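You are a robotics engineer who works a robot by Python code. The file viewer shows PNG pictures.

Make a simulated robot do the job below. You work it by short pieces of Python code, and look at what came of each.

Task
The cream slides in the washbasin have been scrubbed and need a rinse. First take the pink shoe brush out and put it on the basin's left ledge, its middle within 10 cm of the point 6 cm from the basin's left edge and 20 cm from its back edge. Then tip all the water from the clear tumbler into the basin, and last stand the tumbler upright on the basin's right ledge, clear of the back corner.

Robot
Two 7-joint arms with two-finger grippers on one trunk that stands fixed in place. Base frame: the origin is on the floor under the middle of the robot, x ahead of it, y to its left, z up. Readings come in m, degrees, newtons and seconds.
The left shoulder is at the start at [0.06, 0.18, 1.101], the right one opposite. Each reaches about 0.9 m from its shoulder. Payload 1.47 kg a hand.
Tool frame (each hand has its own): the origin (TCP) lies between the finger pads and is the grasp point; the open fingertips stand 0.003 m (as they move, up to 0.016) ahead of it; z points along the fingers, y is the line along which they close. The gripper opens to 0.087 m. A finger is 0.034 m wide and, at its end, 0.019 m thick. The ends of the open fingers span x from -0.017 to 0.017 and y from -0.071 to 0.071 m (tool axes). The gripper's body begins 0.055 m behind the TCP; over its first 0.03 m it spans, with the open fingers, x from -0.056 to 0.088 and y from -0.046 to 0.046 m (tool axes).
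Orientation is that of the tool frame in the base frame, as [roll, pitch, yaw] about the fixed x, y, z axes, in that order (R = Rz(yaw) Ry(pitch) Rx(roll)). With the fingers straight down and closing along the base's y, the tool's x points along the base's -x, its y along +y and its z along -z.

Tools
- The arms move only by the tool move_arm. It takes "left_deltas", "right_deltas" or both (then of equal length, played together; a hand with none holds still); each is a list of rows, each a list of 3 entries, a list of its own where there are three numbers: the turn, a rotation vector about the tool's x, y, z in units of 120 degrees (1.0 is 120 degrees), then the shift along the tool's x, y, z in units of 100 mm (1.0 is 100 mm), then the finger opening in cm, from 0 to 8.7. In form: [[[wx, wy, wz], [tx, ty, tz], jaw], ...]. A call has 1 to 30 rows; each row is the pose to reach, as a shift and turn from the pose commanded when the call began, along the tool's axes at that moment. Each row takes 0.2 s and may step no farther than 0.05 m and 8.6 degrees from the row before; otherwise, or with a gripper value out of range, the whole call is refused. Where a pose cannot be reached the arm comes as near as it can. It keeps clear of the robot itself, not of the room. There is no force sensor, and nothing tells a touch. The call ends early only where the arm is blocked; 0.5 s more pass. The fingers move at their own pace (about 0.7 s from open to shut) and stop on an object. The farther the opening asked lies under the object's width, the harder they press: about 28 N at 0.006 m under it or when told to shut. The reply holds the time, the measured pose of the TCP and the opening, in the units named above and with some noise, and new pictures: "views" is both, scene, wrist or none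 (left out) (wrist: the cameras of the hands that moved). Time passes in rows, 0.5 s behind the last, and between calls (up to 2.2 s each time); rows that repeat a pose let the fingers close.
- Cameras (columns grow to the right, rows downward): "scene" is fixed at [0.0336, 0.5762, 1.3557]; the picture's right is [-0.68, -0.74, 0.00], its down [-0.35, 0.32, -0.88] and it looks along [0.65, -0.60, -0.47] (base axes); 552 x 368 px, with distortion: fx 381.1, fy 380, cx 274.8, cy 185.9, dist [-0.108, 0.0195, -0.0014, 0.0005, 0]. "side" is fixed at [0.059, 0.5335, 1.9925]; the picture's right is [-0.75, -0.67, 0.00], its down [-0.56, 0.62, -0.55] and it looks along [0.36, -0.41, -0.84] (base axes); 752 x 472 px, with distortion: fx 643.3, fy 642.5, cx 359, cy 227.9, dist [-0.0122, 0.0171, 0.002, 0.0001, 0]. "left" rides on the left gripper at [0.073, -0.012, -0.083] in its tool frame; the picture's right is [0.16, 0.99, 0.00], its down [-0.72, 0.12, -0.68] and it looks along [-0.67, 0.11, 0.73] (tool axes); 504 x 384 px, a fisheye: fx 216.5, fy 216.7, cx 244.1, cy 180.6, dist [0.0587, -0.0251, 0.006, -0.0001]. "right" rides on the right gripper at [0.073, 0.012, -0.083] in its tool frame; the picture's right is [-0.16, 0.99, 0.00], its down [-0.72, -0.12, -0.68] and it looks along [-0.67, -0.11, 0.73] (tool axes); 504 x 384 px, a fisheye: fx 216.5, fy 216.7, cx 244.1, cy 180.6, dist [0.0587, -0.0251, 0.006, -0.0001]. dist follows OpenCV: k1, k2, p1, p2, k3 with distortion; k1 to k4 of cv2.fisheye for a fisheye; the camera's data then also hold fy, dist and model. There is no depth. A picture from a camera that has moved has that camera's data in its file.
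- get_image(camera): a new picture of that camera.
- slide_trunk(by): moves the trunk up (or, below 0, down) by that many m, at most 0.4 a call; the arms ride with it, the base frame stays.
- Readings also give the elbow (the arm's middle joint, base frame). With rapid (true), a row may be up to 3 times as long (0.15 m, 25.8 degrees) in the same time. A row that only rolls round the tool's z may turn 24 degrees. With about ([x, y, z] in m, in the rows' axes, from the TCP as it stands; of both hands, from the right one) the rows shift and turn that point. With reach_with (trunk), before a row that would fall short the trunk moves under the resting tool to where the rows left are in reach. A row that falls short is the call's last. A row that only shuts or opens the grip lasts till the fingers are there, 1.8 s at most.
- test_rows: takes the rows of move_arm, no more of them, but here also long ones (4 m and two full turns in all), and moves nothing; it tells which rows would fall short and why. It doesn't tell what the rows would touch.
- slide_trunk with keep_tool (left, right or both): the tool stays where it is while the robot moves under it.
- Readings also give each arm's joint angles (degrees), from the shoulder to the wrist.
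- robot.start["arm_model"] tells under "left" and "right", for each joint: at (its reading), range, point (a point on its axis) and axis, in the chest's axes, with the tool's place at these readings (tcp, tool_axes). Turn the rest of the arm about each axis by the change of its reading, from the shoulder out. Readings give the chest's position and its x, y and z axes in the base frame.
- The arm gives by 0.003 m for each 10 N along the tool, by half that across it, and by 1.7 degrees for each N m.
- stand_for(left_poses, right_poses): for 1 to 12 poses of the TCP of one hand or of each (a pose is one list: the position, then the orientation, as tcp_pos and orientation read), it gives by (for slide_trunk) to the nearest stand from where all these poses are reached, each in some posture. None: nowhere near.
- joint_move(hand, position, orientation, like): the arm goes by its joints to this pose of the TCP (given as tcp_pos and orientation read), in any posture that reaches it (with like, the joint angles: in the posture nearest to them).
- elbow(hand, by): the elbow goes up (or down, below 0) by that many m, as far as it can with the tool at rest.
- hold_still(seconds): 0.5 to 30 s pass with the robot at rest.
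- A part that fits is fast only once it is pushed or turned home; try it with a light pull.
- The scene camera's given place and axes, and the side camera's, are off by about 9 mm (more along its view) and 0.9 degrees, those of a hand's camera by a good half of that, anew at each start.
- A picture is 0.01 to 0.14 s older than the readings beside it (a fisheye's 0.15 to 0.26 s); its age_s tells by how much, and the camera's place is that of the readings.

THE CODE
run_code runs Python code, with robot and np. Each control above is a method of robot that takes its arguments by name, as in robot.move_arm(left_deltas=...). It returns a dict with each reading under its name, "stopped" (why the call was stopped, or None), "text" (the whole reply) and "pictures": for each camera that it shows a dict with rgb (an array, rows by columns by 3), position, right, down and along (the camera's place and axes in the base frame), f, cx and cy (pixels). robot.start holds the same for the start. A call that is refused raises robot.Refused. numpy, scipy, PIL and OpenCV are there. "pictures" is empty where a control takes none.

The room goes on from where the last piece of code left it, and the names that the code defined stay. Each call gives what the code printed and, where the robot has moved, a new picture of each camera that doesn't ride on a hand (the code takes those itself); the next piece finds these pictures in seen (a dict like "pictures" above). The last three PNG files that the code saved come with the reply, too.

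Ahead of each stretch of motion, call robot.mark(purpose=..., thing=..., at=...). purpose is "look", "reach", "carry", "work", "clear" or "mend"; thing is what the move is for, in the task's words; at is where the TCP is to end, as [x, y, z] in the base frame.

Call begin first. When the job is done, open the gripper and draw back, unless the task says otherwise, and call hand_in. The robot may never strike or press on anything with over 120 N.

Request:
begin()

```text
The code runs in /workdir/runs/start0.
time_s: 0.0
left_tcp_pos: [0.5316, 0.171, 1.1152]
left_orientation: [-180.0, 0.0, -180.0]
left_gripper_width: 0.0865
left_joint angles: [-9.2, 21.5, 0.2, 98.3, -21.9, 65.4, 19.5]
left_elbow: [0.228, 0.2643, 1.4137]
right_tcp_pos: [0.4906, -0.2441, 1.1906]
right_orientation: [180.0, 0.0, 179.9]
right_gripper_width: 0.0868
right_joint angles: [-9.5, 10.1, -5.5, 97.3, -19.7, 75.0, 9.7]
right_elbow: [0.1626, -0.2917, 1.4354]
trunk travel left (down, up): [-0.1, 0.13]
chest position: [0.0292, -0.0002, 1.1002]
chest axes: [[1.0, 0.0, 0.0], [0.0, 1.0, 0.0], [0.0, 0.0, 1.0]]
at 0 s; pictures: scene, side
```

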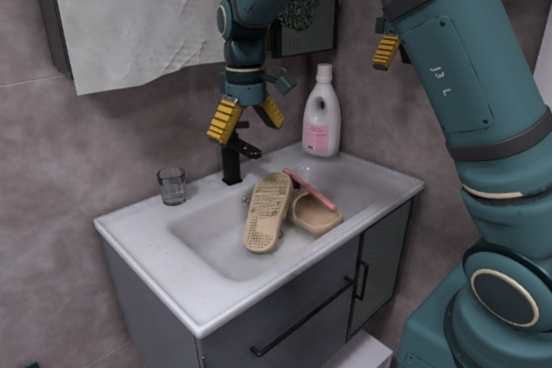

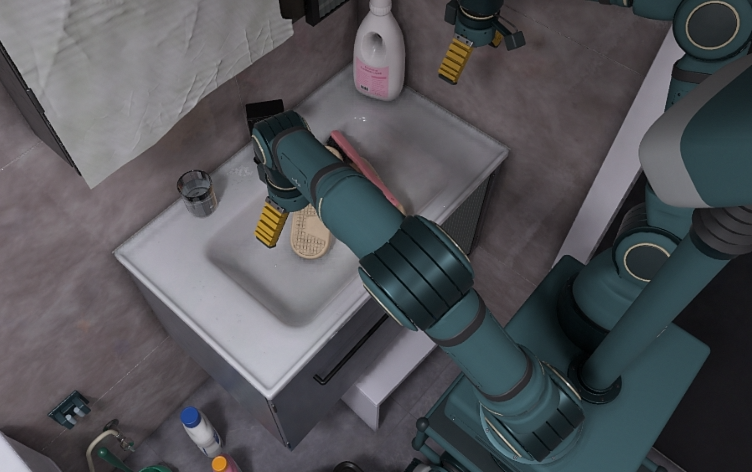

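```python
from PIL import Image
import json, cv2
print(robot.start.keys())
print(robot.start['arm_model'])
P={}
for c in ['scene','side','left','right']:
    r=robot.get_image(camera=c)
    P[c]=r['pictures'][c]
    print(c,{k:v for k,v in P[c].items() if k!='rgb'})
def save(p,name,s=2,box=None):
    im=Image.fromarray(np.asarray(p['rgb']).astype(np.uint8))
    if box: im=im.crop(box)
    im=im.resize((int(im.width*s),int(im.height*s)),Image.LANCZOS); im.save(name)
save(P['scene'],'scene.png',3,(60,40,460,368))
save(P['left'],'left.png',2.5)
save(P['right'],'right.png',2.5)
```

```text
dict_keys(['stopped', 'text', 'time_s', 'left_tcp_pos', 'left_orientation', 'left_gripper_width', 'left_joint angles', 'left_elbow', 'right_tcp_pos', 'right_orientation', 'right_gripper_width', 'right_joint angles', 'right_elbow', 'trunk travel left (down, up)', 'chest position', 'chest axes', 'pictures', 'arm_model'])
{'left': {'at': [-9.22, 21.45, 0.22, 98.26, -21.93, 65.39, 19.55], 'range': [[-129.0, 129.0], [-84.0, 118.0], [-147.0, 147.0], [2.0, 147.0], [-164.0, 164.0], [-115.0, 115.0], [-172.0, 172.0]], 'point': [[0.03, 0.1229, -0.1556], [0.03, 0.1797, 0.0], [0.0694, 0.2085, 0.0977], [0.1959, 0.2657, 0.3147], [0.3063, 0.2414, 0.3015], [0.5021, 0.1718, 0.2063], [0.5021, 0.1718, 0.1363]], 'axis': [[0.0, 0.3429, 0.9394], [0.1603, 0.9272, -0.3385], [-0.361, -0.2641, -0.8944], [0.1638, 0.9262, -0.3396], [-0.8567, 0.3043, 0.4165], [0.3347, 0.9423, 0.0], [0.0, 0.0, 1.0]], 'slides': [False, False, False, False, False, False, False], 'tcp': [0.5021, 0.1718, 0.0139], 'tool_axes': [[-1.0, 0.0001, 0.0], [0.0001, 1.0, 0.0], [0.0, 0.0, -1.0]]}, 'right': {'at': [-9.54, 10.11, -5.48, 97.33, -19.74, 75.0, 9.69], 'range': [[-129.0, 129.0], [-84.0, 118.0], [-147.0, 147.0], [2.0, 147.0], [-164.0, 164.0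], [-115.0, 115.0], [-172.0, 172.0]], 'point': [[0.03, -0.1229, -0.1556], [0.03, -0.1797, 0.0], [0.0489, -0.2136, 0.1021], [0.1299, -0.288, 0.335], [0.2434, -0.2815, 0.3413], [0.4609, -0.2443, 0.2822], [0.4609, -0.2443, 0.2122]], 'axis': [[0.0, 0.3429, -0.9394], [-0.1657, 0.9264, 0.3382], [0.1731, -0.3103, 0.9348], [-0.0722, 0.9425, 0.3262], [0.9522, 0.1625, -0.2588], [-0.1683, 0.9857, -0.0001], [0.0001, 0.0, -1.0]], 'slides': [False, False, False, False, False, False, False], 'tcp': [0.461, -0.2443, 0.0897], 'tool_axes': [[-1.0, 0.0, -0.0001], [0.0, 1.0, 0.0], [0.0001, 0.0, -1.0]]}}
scene {'position': array([0.0336, 0.5762, 1.3557]), 'right': array([-0.6758, -0.7371,  0.    ]), 'down': array([-0.3491,  0.3201, -0.8807]), 'along': array([ 0.6492, -0.5952, -0.4736]), 'f': 381.1, 'cx': 274.8, 'cy': 185.9, 'fy': 380.0, 'dist': array([-0.108 ,  0.0195, -0.0014,  0.0005,  0.    ]), 'model': 'radial', 'age_s': 0.071}
side {'position': array([0.059 , 0.5335, 1.9925]), 'right': array([-0.7455, -0.6666,  0.    ]), 'down': array([-0.5585,  0.6246, -0.5458]), 'along': array([ 0.3638, -0.4069, -0.8379]), 'f': 643.3, 'cx': 359.0, 'cy': 227.9, 'fy': 642.5, 'dist': array([-0.0122,  0.0171,  0.002 ,  0.0001,  0.    ]), 'model': 'radial', 'age_s': 0.072}
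left {'position': array([0.4601, 0.1595, 1.1974]), 'right': array([-1.586e-01,  9.874e-01, -1.000e-04]), 'down': array([0.7229, 0.1163, 0.6811]), 'along': array([ 0.6725,  0.1079, -0.7322]), 'f': 216.5, 'cx': 244.1, 'cy': 180.6, 'fy': 216.7, 'dist': array([ 0.0587, -0.0251,  0.006 , -0.0001]), 'model': 'fisheye', 'age_s': 0.197}
right {'position': array([ 0.4186, -0.2316,  1.273 ]), 'right': array([0.1577, 0.9874, 0.001 ]), 'down': array([ 0.7257, -0.1165,  0.6781]), 'along': array([ 0.6697, -0.1063, -0.735 ]), 'f': 216.5, 'cx': 244.1, 'cy': 180.6, 'fy': 216.7, 'dist': array([ 0.0587, -0.0251,  0.006 , -0.0001]), 'model': 'fisheye', 'age_s': 0.218}
at 0 s; pictures: scene.png, left.png, right.png
```

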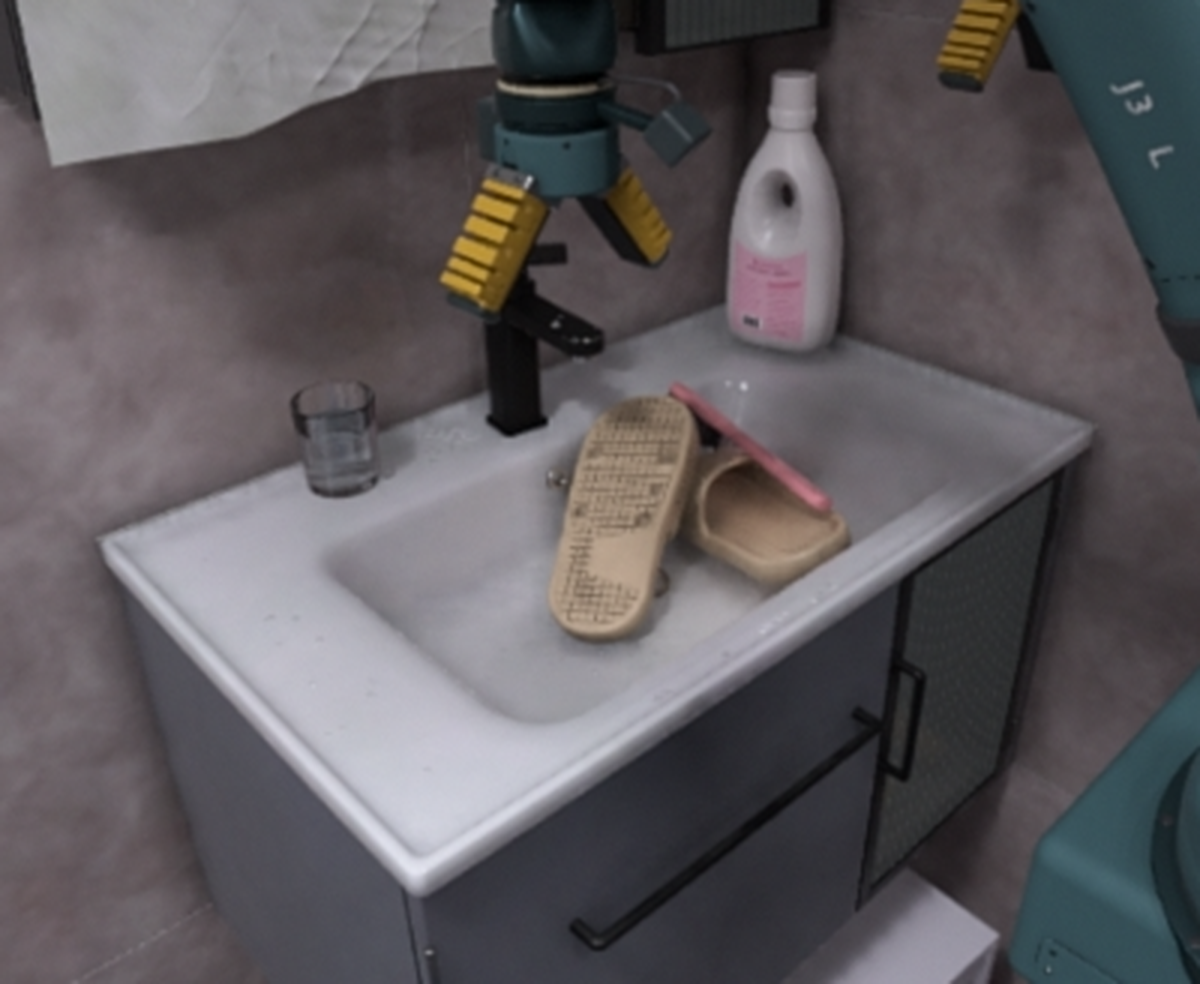

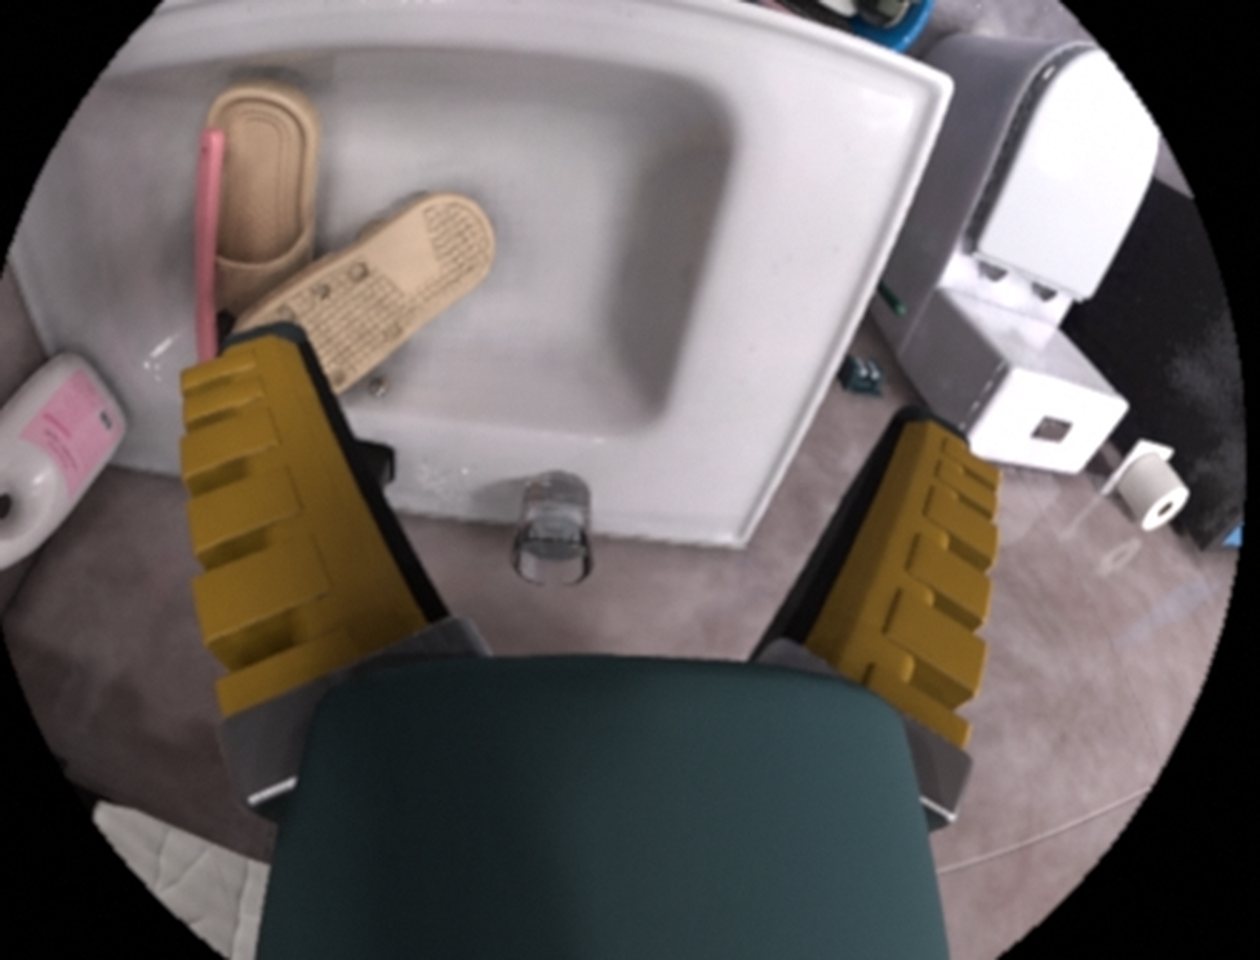

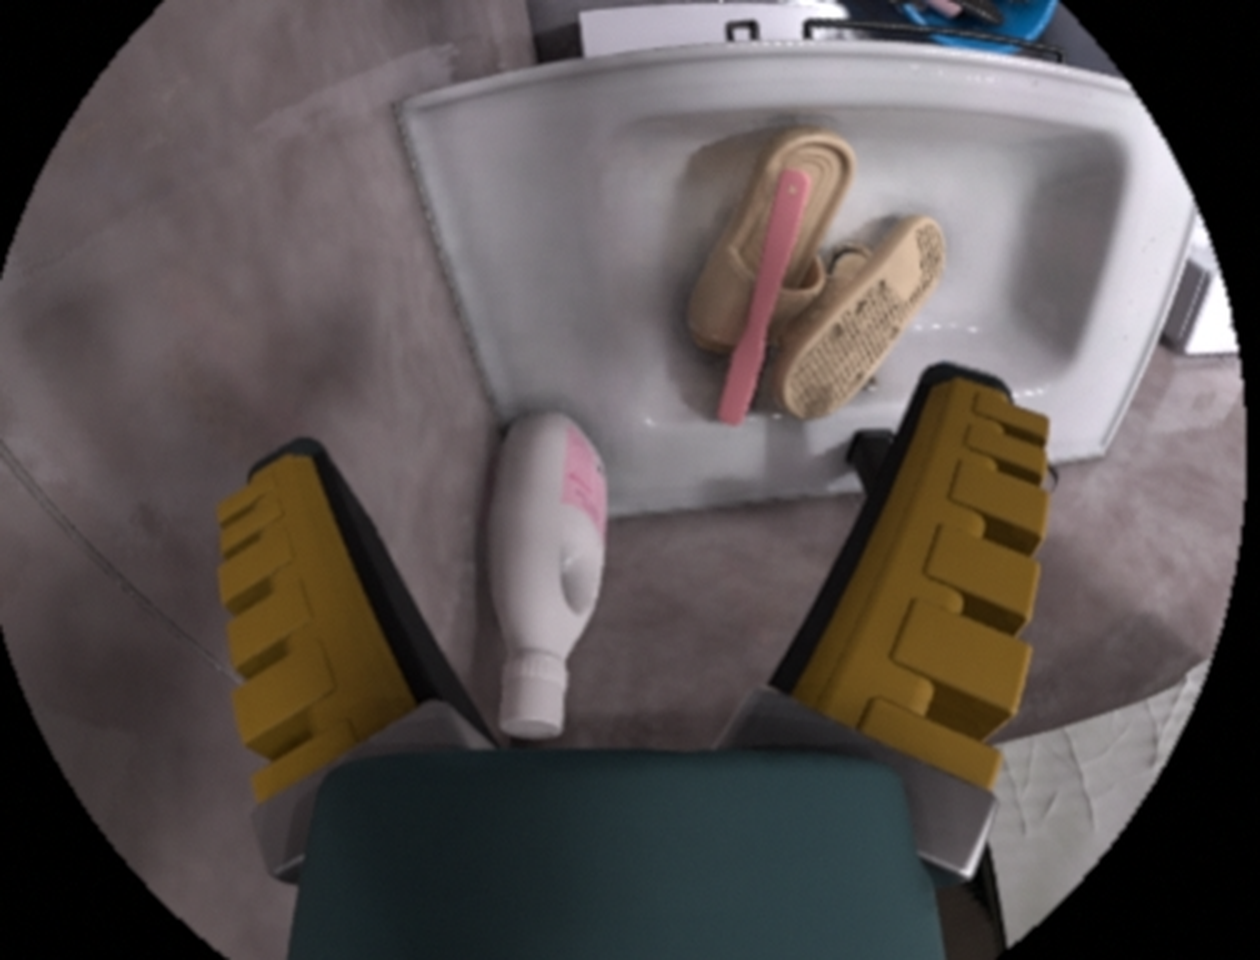

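```python
from scipy.spatial.transform import Rotation as Rot
def Kof(p): return np.array([[p['f'],0,p['cx']],[0,p['fy'],p['cy']],[0,0,1.]])
def Rof(p):
    R=np.array([p['right'],p['down'],p['along']],float).T
    u,s,vt=np.linalg.svd(R); return u@vt
def ray(p,uv):
    pts=np.array(uv,float).reshape(1,1,2)
    if p['model']=='fisheye': n=cv2.fisheye.undistortPoints(pts,Kof(p),np.array(p['dist'],float))
    else: n=cv2.undistortPointsIter(pts,Kof(p),np.array(p['dist'],float),None,None,(3,100,1e-9))
    d=Rof(p)@np.array([n[0,0,0],n[0,0,1],1.]); return np.array(p['position'],float),d/np.linalg.norm(d)
def proj(p,X):
    X=np.array(X,float).reshape(-1,3); Xc=(X-np.array(p['position']))@Rof(p)
    if p['model']=='fisheye':
        r=np.hypot(Xc[:,0],Xc[:,1]); th=np.arctan2(r,Xc[:,2]); k=p['dist']
        td=th*(1+k[0]*th**2+k[1]*th**4+k[2]*th**6+k[3]*th**8)
        s=td/np.maximum(r,1e-9); return np.c_[p['f']*Xc[:,0]*s+p['cx'],p['fy']*Xc[:,1]*s+p['cy']]
    uv,_=cv2.projectPoints(Xc,np.zeros(3),np.zeros(3),Kof(p),np.array(p['dist'],float)); return uv.reshape(-1,2)
def tri(obs):
    A=np.zeros((3,3));b=np.zeros(3);rs=[]
    for p,uv in obs:
        o,d=ray(p,uv);M=np.eye(3)-np.outer(d,d);A+=M;b+=M@o;rs.append((o,d))
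    X=np.linalg.solve(A,b)
    return X.round(4),[round(float(np.linalg.norm(np.cross(X-o,d))),4) for o,d in rs]
def onz(p,uv,z):
    o,d=ray(p,uv); return (o+d*(z-o[2])/d[2]).round(4)
from PIL import ImageDraw
def zoom(p,name,box,s,grid=10,pts=None,gain=1):
    im=Image.fromarray(np.clip(np.asarray(p['rgb']).astype(float)*gain,0,255).astype(np.uint8)).crop(box)
    im=im.resize((int(im.width*s),int(im.height*s)),Image.BICUBIC); d=ImageDraw.Draw(im)
    if grid:
        for u in range((box[0]//grid+1)*grid,box[2],grid):
            x=(u+.5-box[0])*s; d.line([x,0,x,8],fill=(255,255,0)); d.text((x+2,8),str(u),fill=(255,255,0))
        for v in range((box[1]//grid+1)*grid,box[3],grid):
            y=(v+.5-box[1])*s; d.line([0,y,8,y],fill=(255,255,0)); d.text((10,y-5),str(v),fill=(255,255,0))
    if pts is not None:
        for u,v in pts:
            x=(u+.5-box[0])*s;y=(v+.5-box[1])*s; d.ellipse([x-2,y-2,x+2,y+2],fill=(0,255,0))
    im.save(name)
P0=dict(P)
save(P['side'],'side.png',2.5,(90,0,540,420))
zoom(P['scene'],'a.png',(230,140,360,260),8)
zoom(P['right'],'b.png',(260,35,390,180),7)
```

```text
at 0 s; pictures: side.png, a.png, b.png
```

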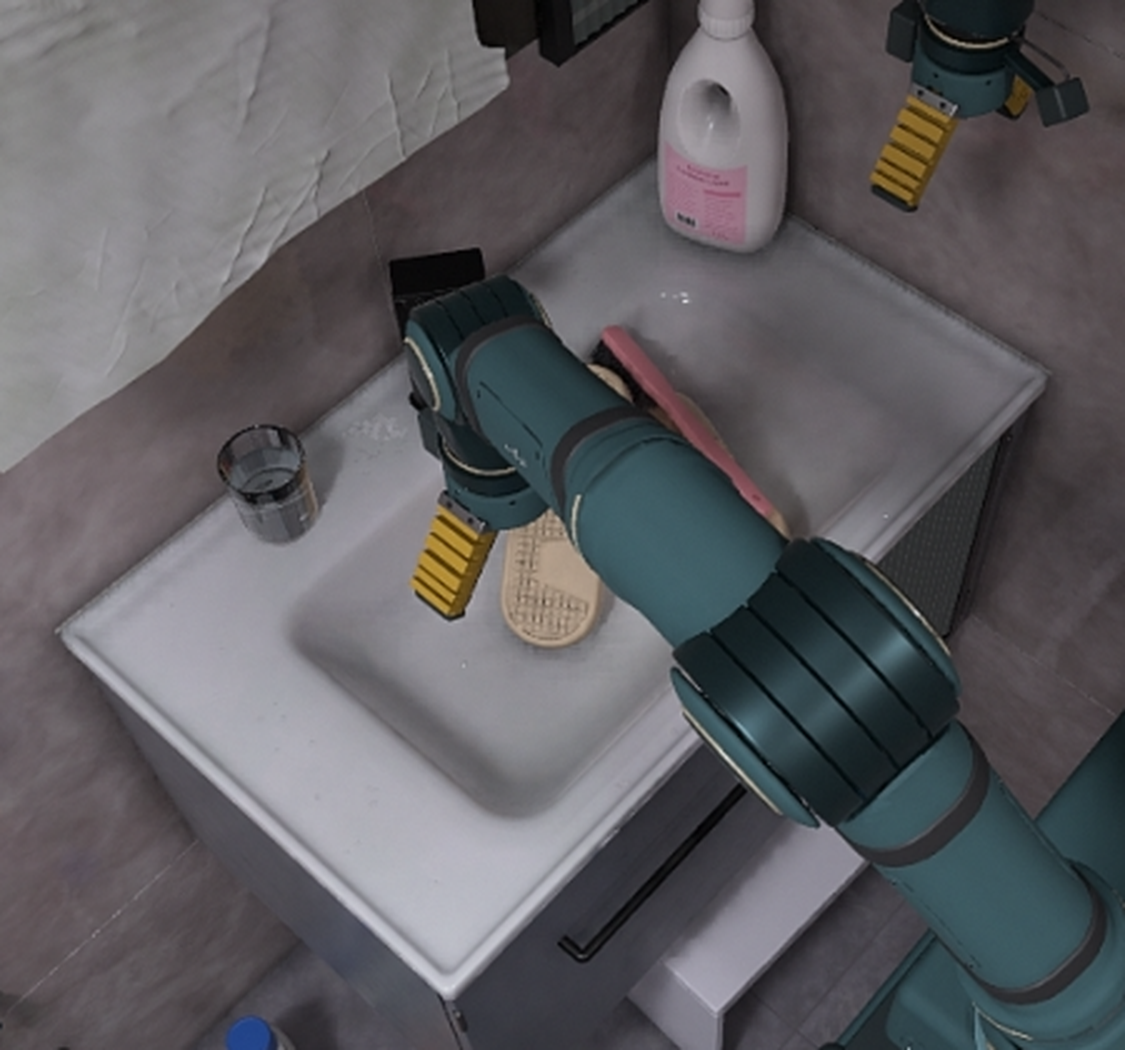

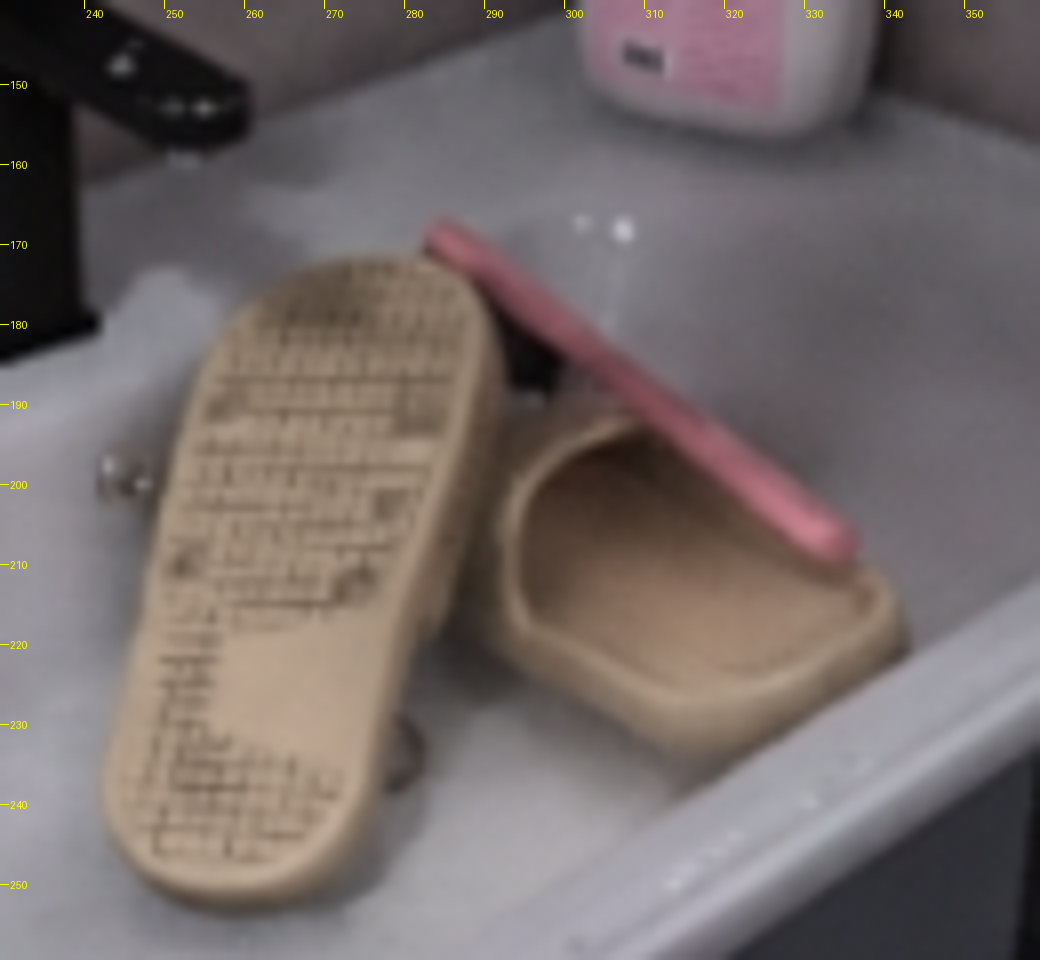

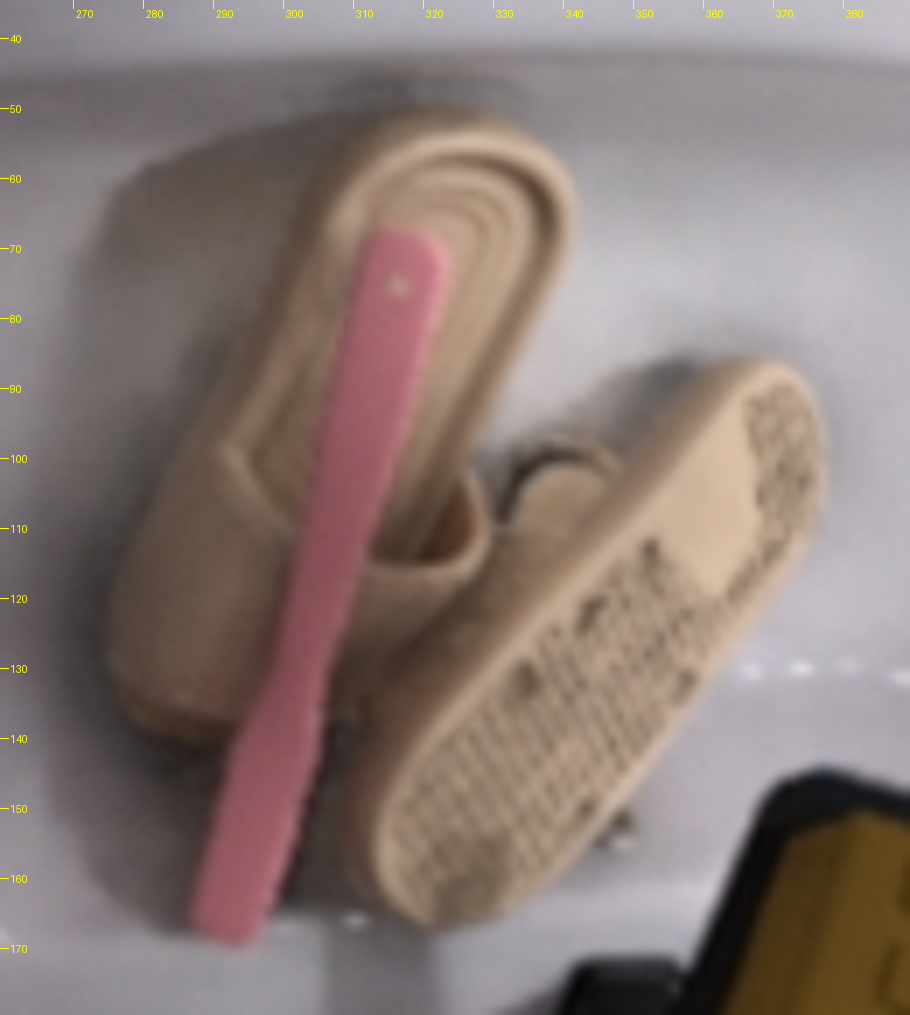

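```python
zoom(P['left'],'a.png',(60,20,220,180),6)
zoom(P['side'],'b.png',(310,115,420,225),8)
zoom(P['left'],'c.png',(180,170,330,250),7)
```

```text
at 0 s; pictures: a.png, b.png, c.png
```

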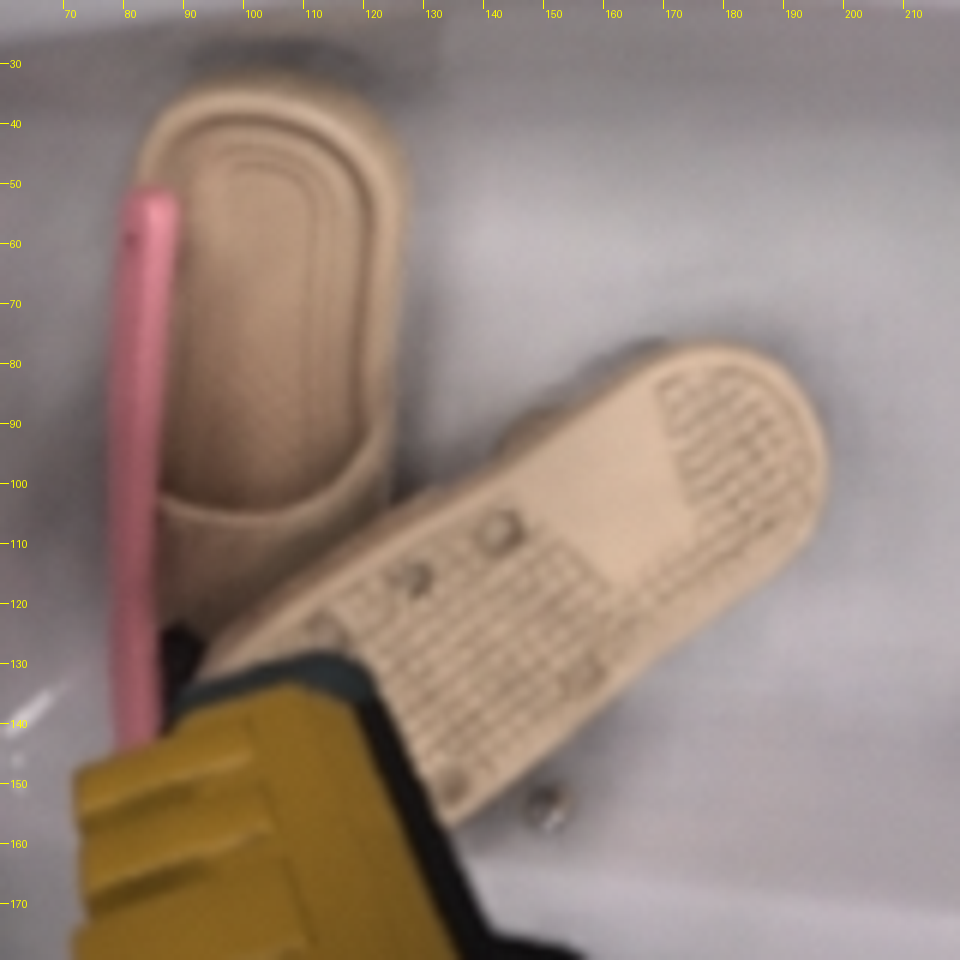

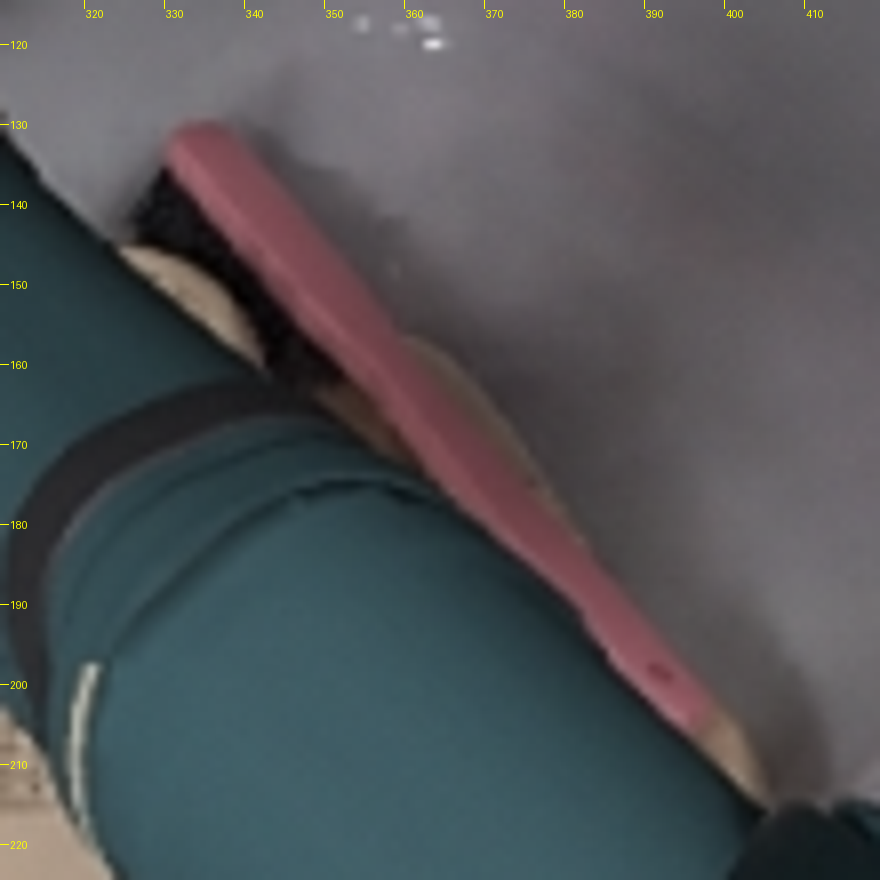

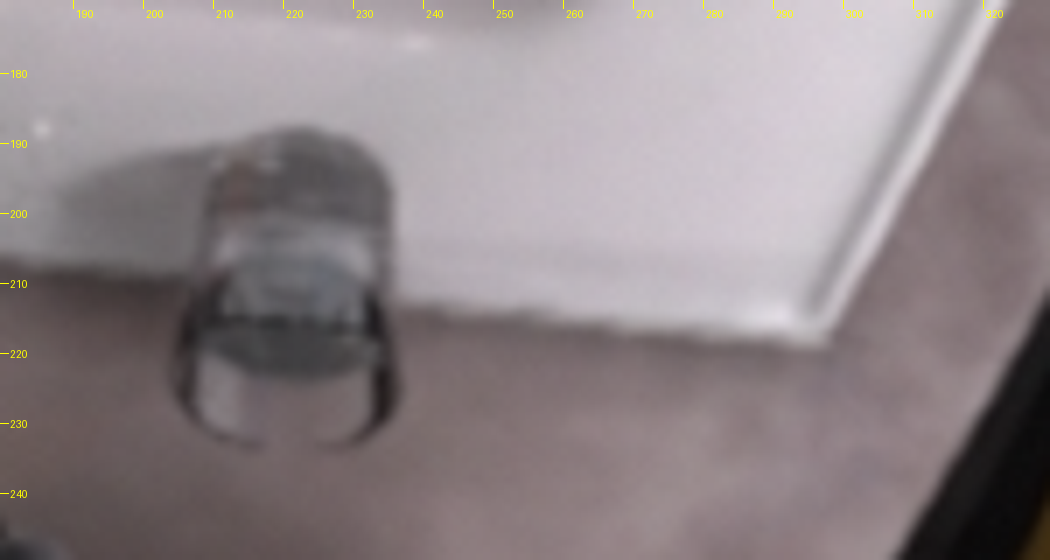

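```python
zoom(P['scene'],'a.png',(80,150,220,250),8)
zoom(P['side'],'b.png',(100,150,240,280),7)
zoom(P['scene'],'c.png',(280,50,440,210),6)
```

```text
at 0 s; pictures: a.png, b.png, c.png
```

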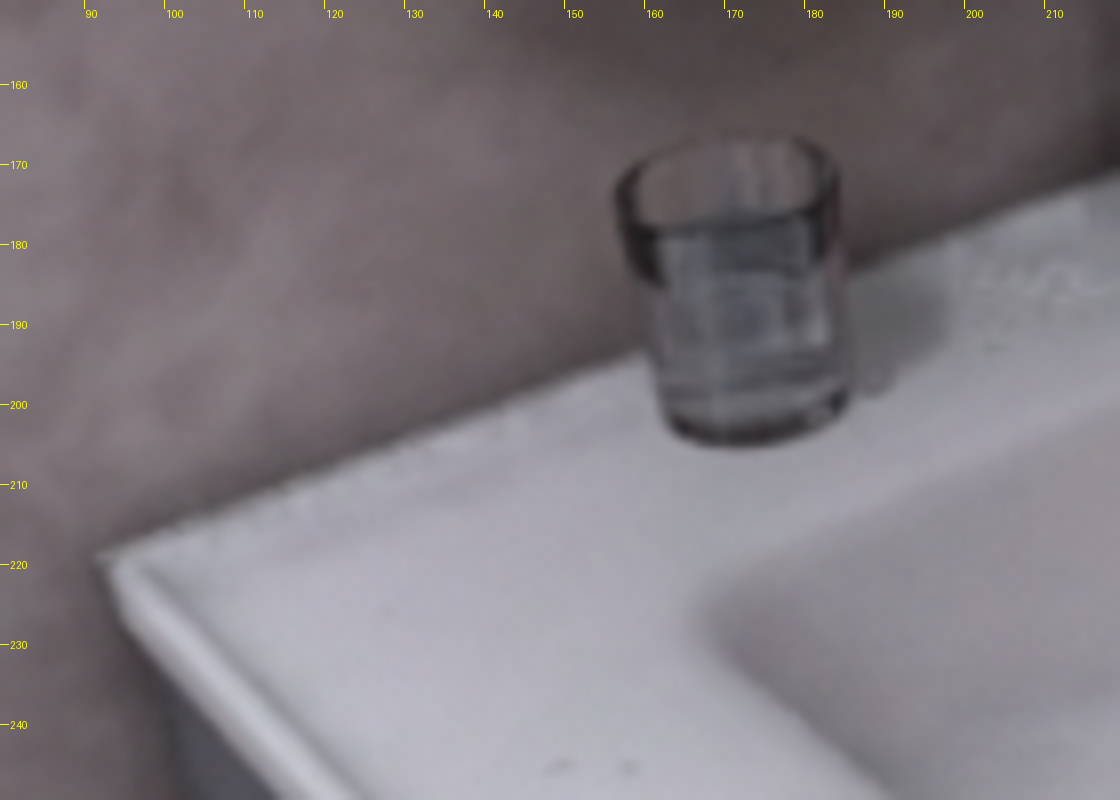

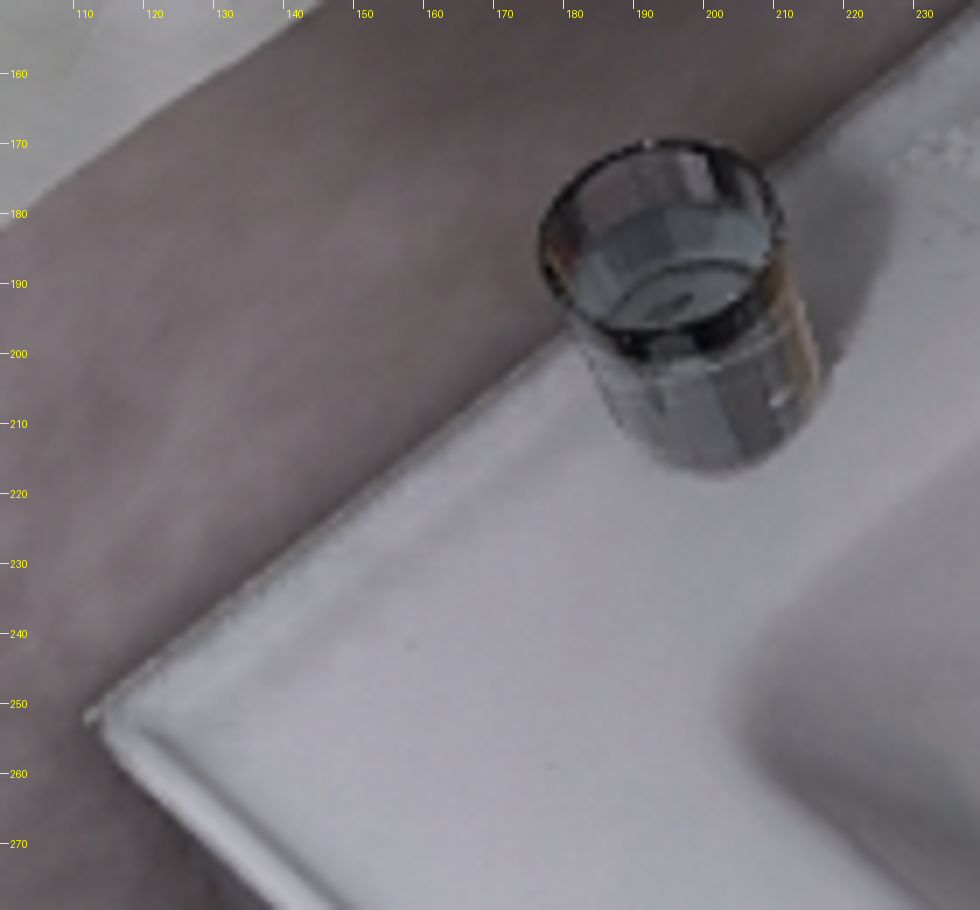

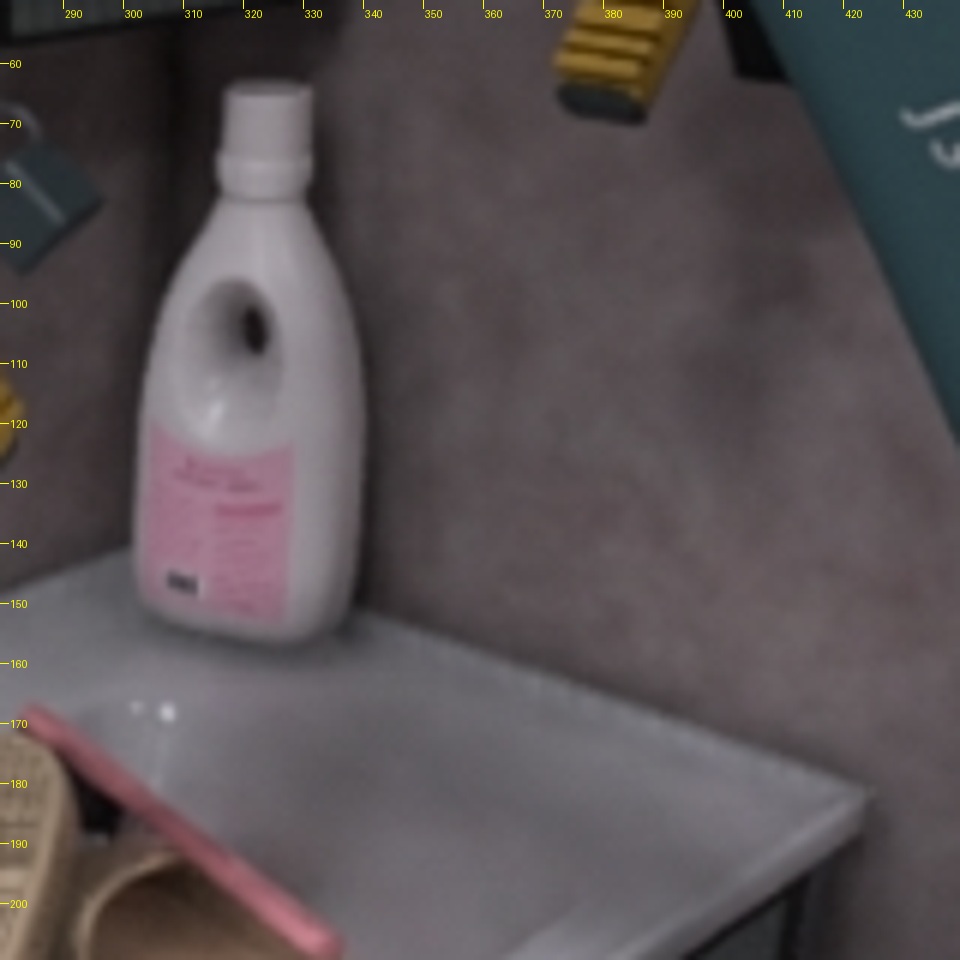

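```python
S,D,L,Rr=P0['scene'],P0['side'],P0['left'],P0['right']
print('BL corner',tri([(S,(92.5,219)),(D,(112,252)),(L,(297.5,218.5))]))
print('FL corner',tri([(S,(199.5,332)),(D,(269.5,395)),(L,(379,32))]))
print('FR corner',tri([(S,(424.5,182)),(D,(509,150)),(Rr,(158,41))]))
print('hole',tri([(D,(392,198.3)),(L,(81,59.3)),(Rr,(316.4,75.3))]))
print('handle end',tri([(S,(335,207)),(D,(397,204)),(L,(84,51)),(Rr,(317.5,67.5))]))
print('head end',tri([(S,(284.5,167.5)),(D,(333.5,130.5)),(Rr,(291.5,169))]))
print('glass rim c',tri([(S,(170.3,172)),(D,(194,183.3)),(L,(220.4,224))]))
print('overflow',tri([(S,(245,199)),(L,(150.5,153.5)),(Rr,(347.5,153))]))
zoom(S,'a.png',(170,240,400,368),5)
zoom(D,'b.png',(200,320,420,472),5)
zoom(L,'c.png',(290,0,420,110),8)
```

```text
BL corner (array([0.8996, 0.3768, 0.8486]), [0.0131, 0.013, 0.0024])
FL corner (array([0.431 , 0.3683, 0.8538]), [0.0112, 0.0113, 0.0036])
FR corner (array([ 0.437 , -0.3922,  0.86  ]), [0.0123, 0.0089, 0.0077])
hole (array([ 0.5415, -0.1121,  0.8649]), [0.0065, 0.0077, 0.0018])
handle end (array([ 0.5316, -0.1066,  0.8532]), [0.0138, 0.0123, 0.0079, 0.0008])
head end (array([ 0.7832, -0.1686,  0.8545]), [0.0129, 0.0137, 0.0035])
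glass rim c (array([0.8592, 0.1701, 0.92  ]), [0.0132, 0.0115, 0.0047])
overflow (array([ 0.7767, -0.0021,  0.81  ]), [0.0091, 0.0129, 0.0053])
at 0 s; pictures: a.png, b.png, c.png
```

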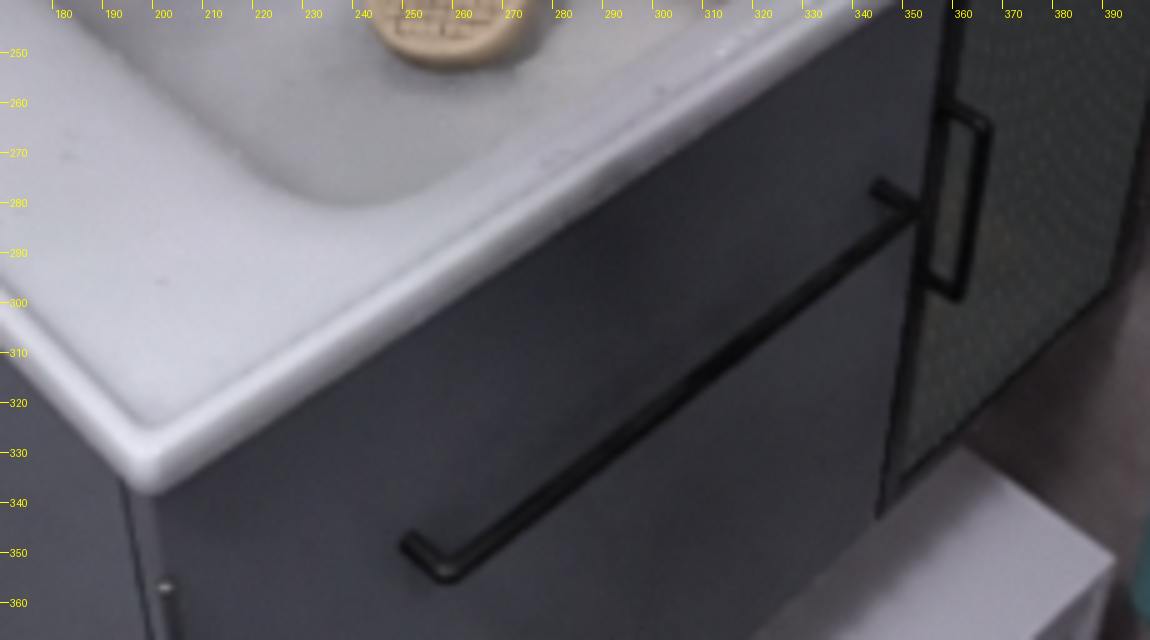

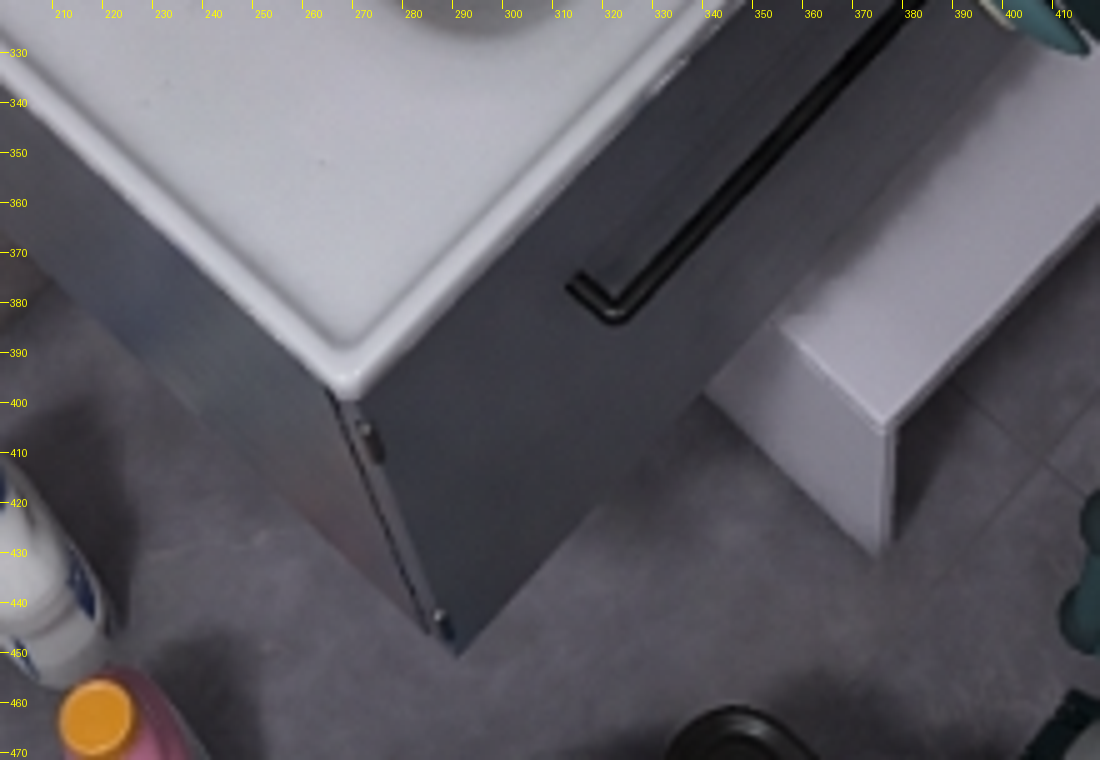

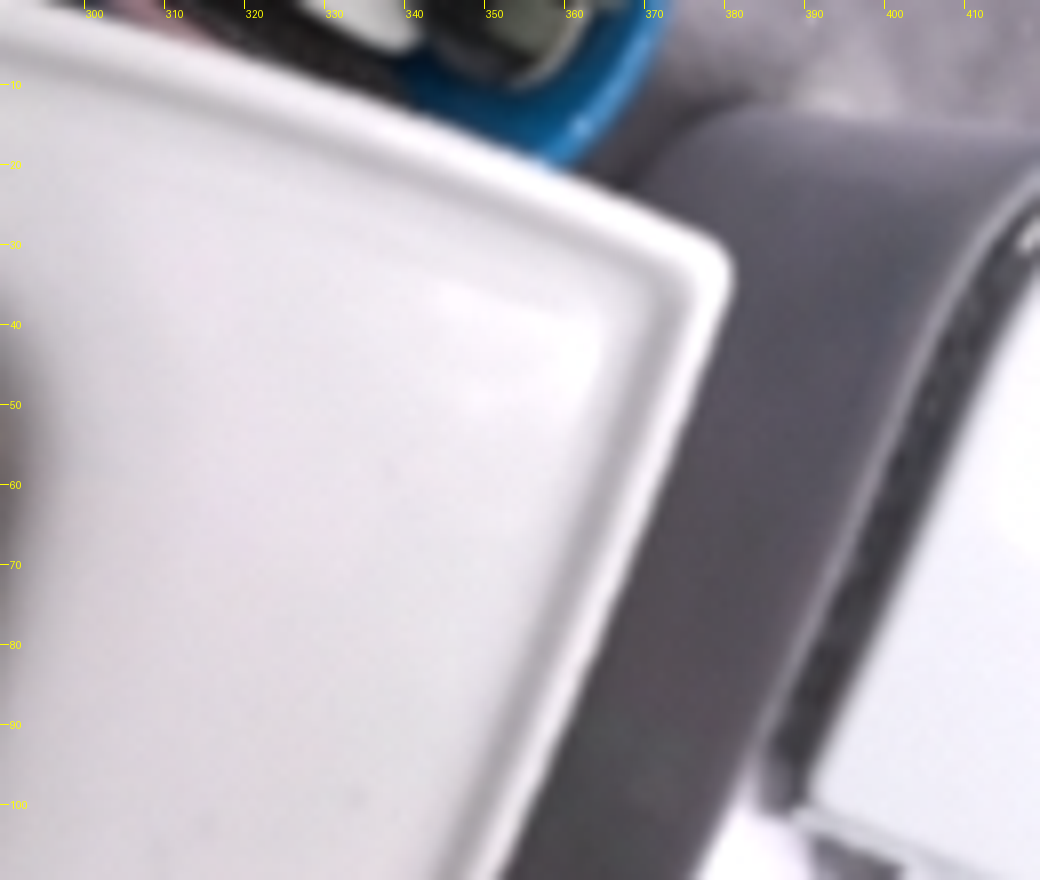

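```python
def pose(r,h):
    return np.array(r[h+'_tcp_pos'],float),Rot.from_euler('xyz',r[h+'_orientation'],degrees=True).as_matrix()
st=robot.start
def fingerpts(r,h):
    p,R=pose(r,h)
    return np.array([p+R@np.array([x,y,0.003]) for x in(-.017,.017) for y in(-.071,-.0435,.0435,.071)])
fl=fingerpts(st,'left');fr=fingerpts(st,'right')
zoom(S,'a.png',(195,60,305,165),9,pts=proj(S,fl),gain=1.4)
zoom(D,'b.png',(425,0,535,100),9,pts=proj(D,fr),gain=1.4)
zoom(D,'c.png',(235,170,335,270),9,pts=proj(D,fl),gain=1.4)
print(proj(S,fl),proj(D,fl),proj(D,fr),proj(S,fr))
print(proj(L,fl),proj(Rr,fr))
```

```text
[[276.34599478 124.99238965]
 [265.62600177 128.24880393]
 [228.27700811 139.67596392]
 [215.27836819 143.68283723]
 [288.6838596  129.4180876 ]
 [277.91369458 132.87539105]
 [240.22121584 145.04627816]
 [227.04211203 149.32805333]] [[314.22815452 190.4270985 ]
 [302.85710759 200.24587476]
 [265.28219754 232.70866087]
 [252.87243044 243.43575016]
 [328.80656157 201.28452054]
 [317.45560754 211.33199011]
 [279.92610672 244.56739398]
 [267.5243573  255.55532269]] [[484.51789381  43.15295804]
 [475.67084992  50.73126492]
 [446.51766201  75.71086603]
 [436.91529759  83.94120468]
 [499.72788426  51.61080602]
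 [490.93492938  59.35244089]
 [461.9469802   84.88138202]
 [452.3945752   93.29642432]] [[411.34861557  63.43562911]
 [405.62078574  64.67473508]
 [385.88820533  68.9769658 ]
 [379.08834477  70.47159002]
 [423.90161495  65.60633443]
 [418.30851751  66.90547987]
 [398.99002961  71.42210717]
 [392.31462513  72.99346767]]
[[120.3838431  178.95177325]
 [163.91671406 184.51982461]
 [310.37239915 200.92404678]
 [348.04952469 204.57483866]
 [107.38399251 128.71414288]
 [158.26043807 132.8612553 ]
 [333.4690522  156.63198336]
 [374.69464896 164.37203658]] [[138.9365819  205.66492524]
 [176.34778127 202.15271582]
 [322.11451157 186.07503235]
 [365.66373111 180.52121006]
 [112.43855582 165.68663407]
 [153.30991084 158.16263427]
 [327.49591255 134.7521843 ]
 [378.44564272 130.53269734]]
at 0 s; pictures: a.png, b.png, c.png
```

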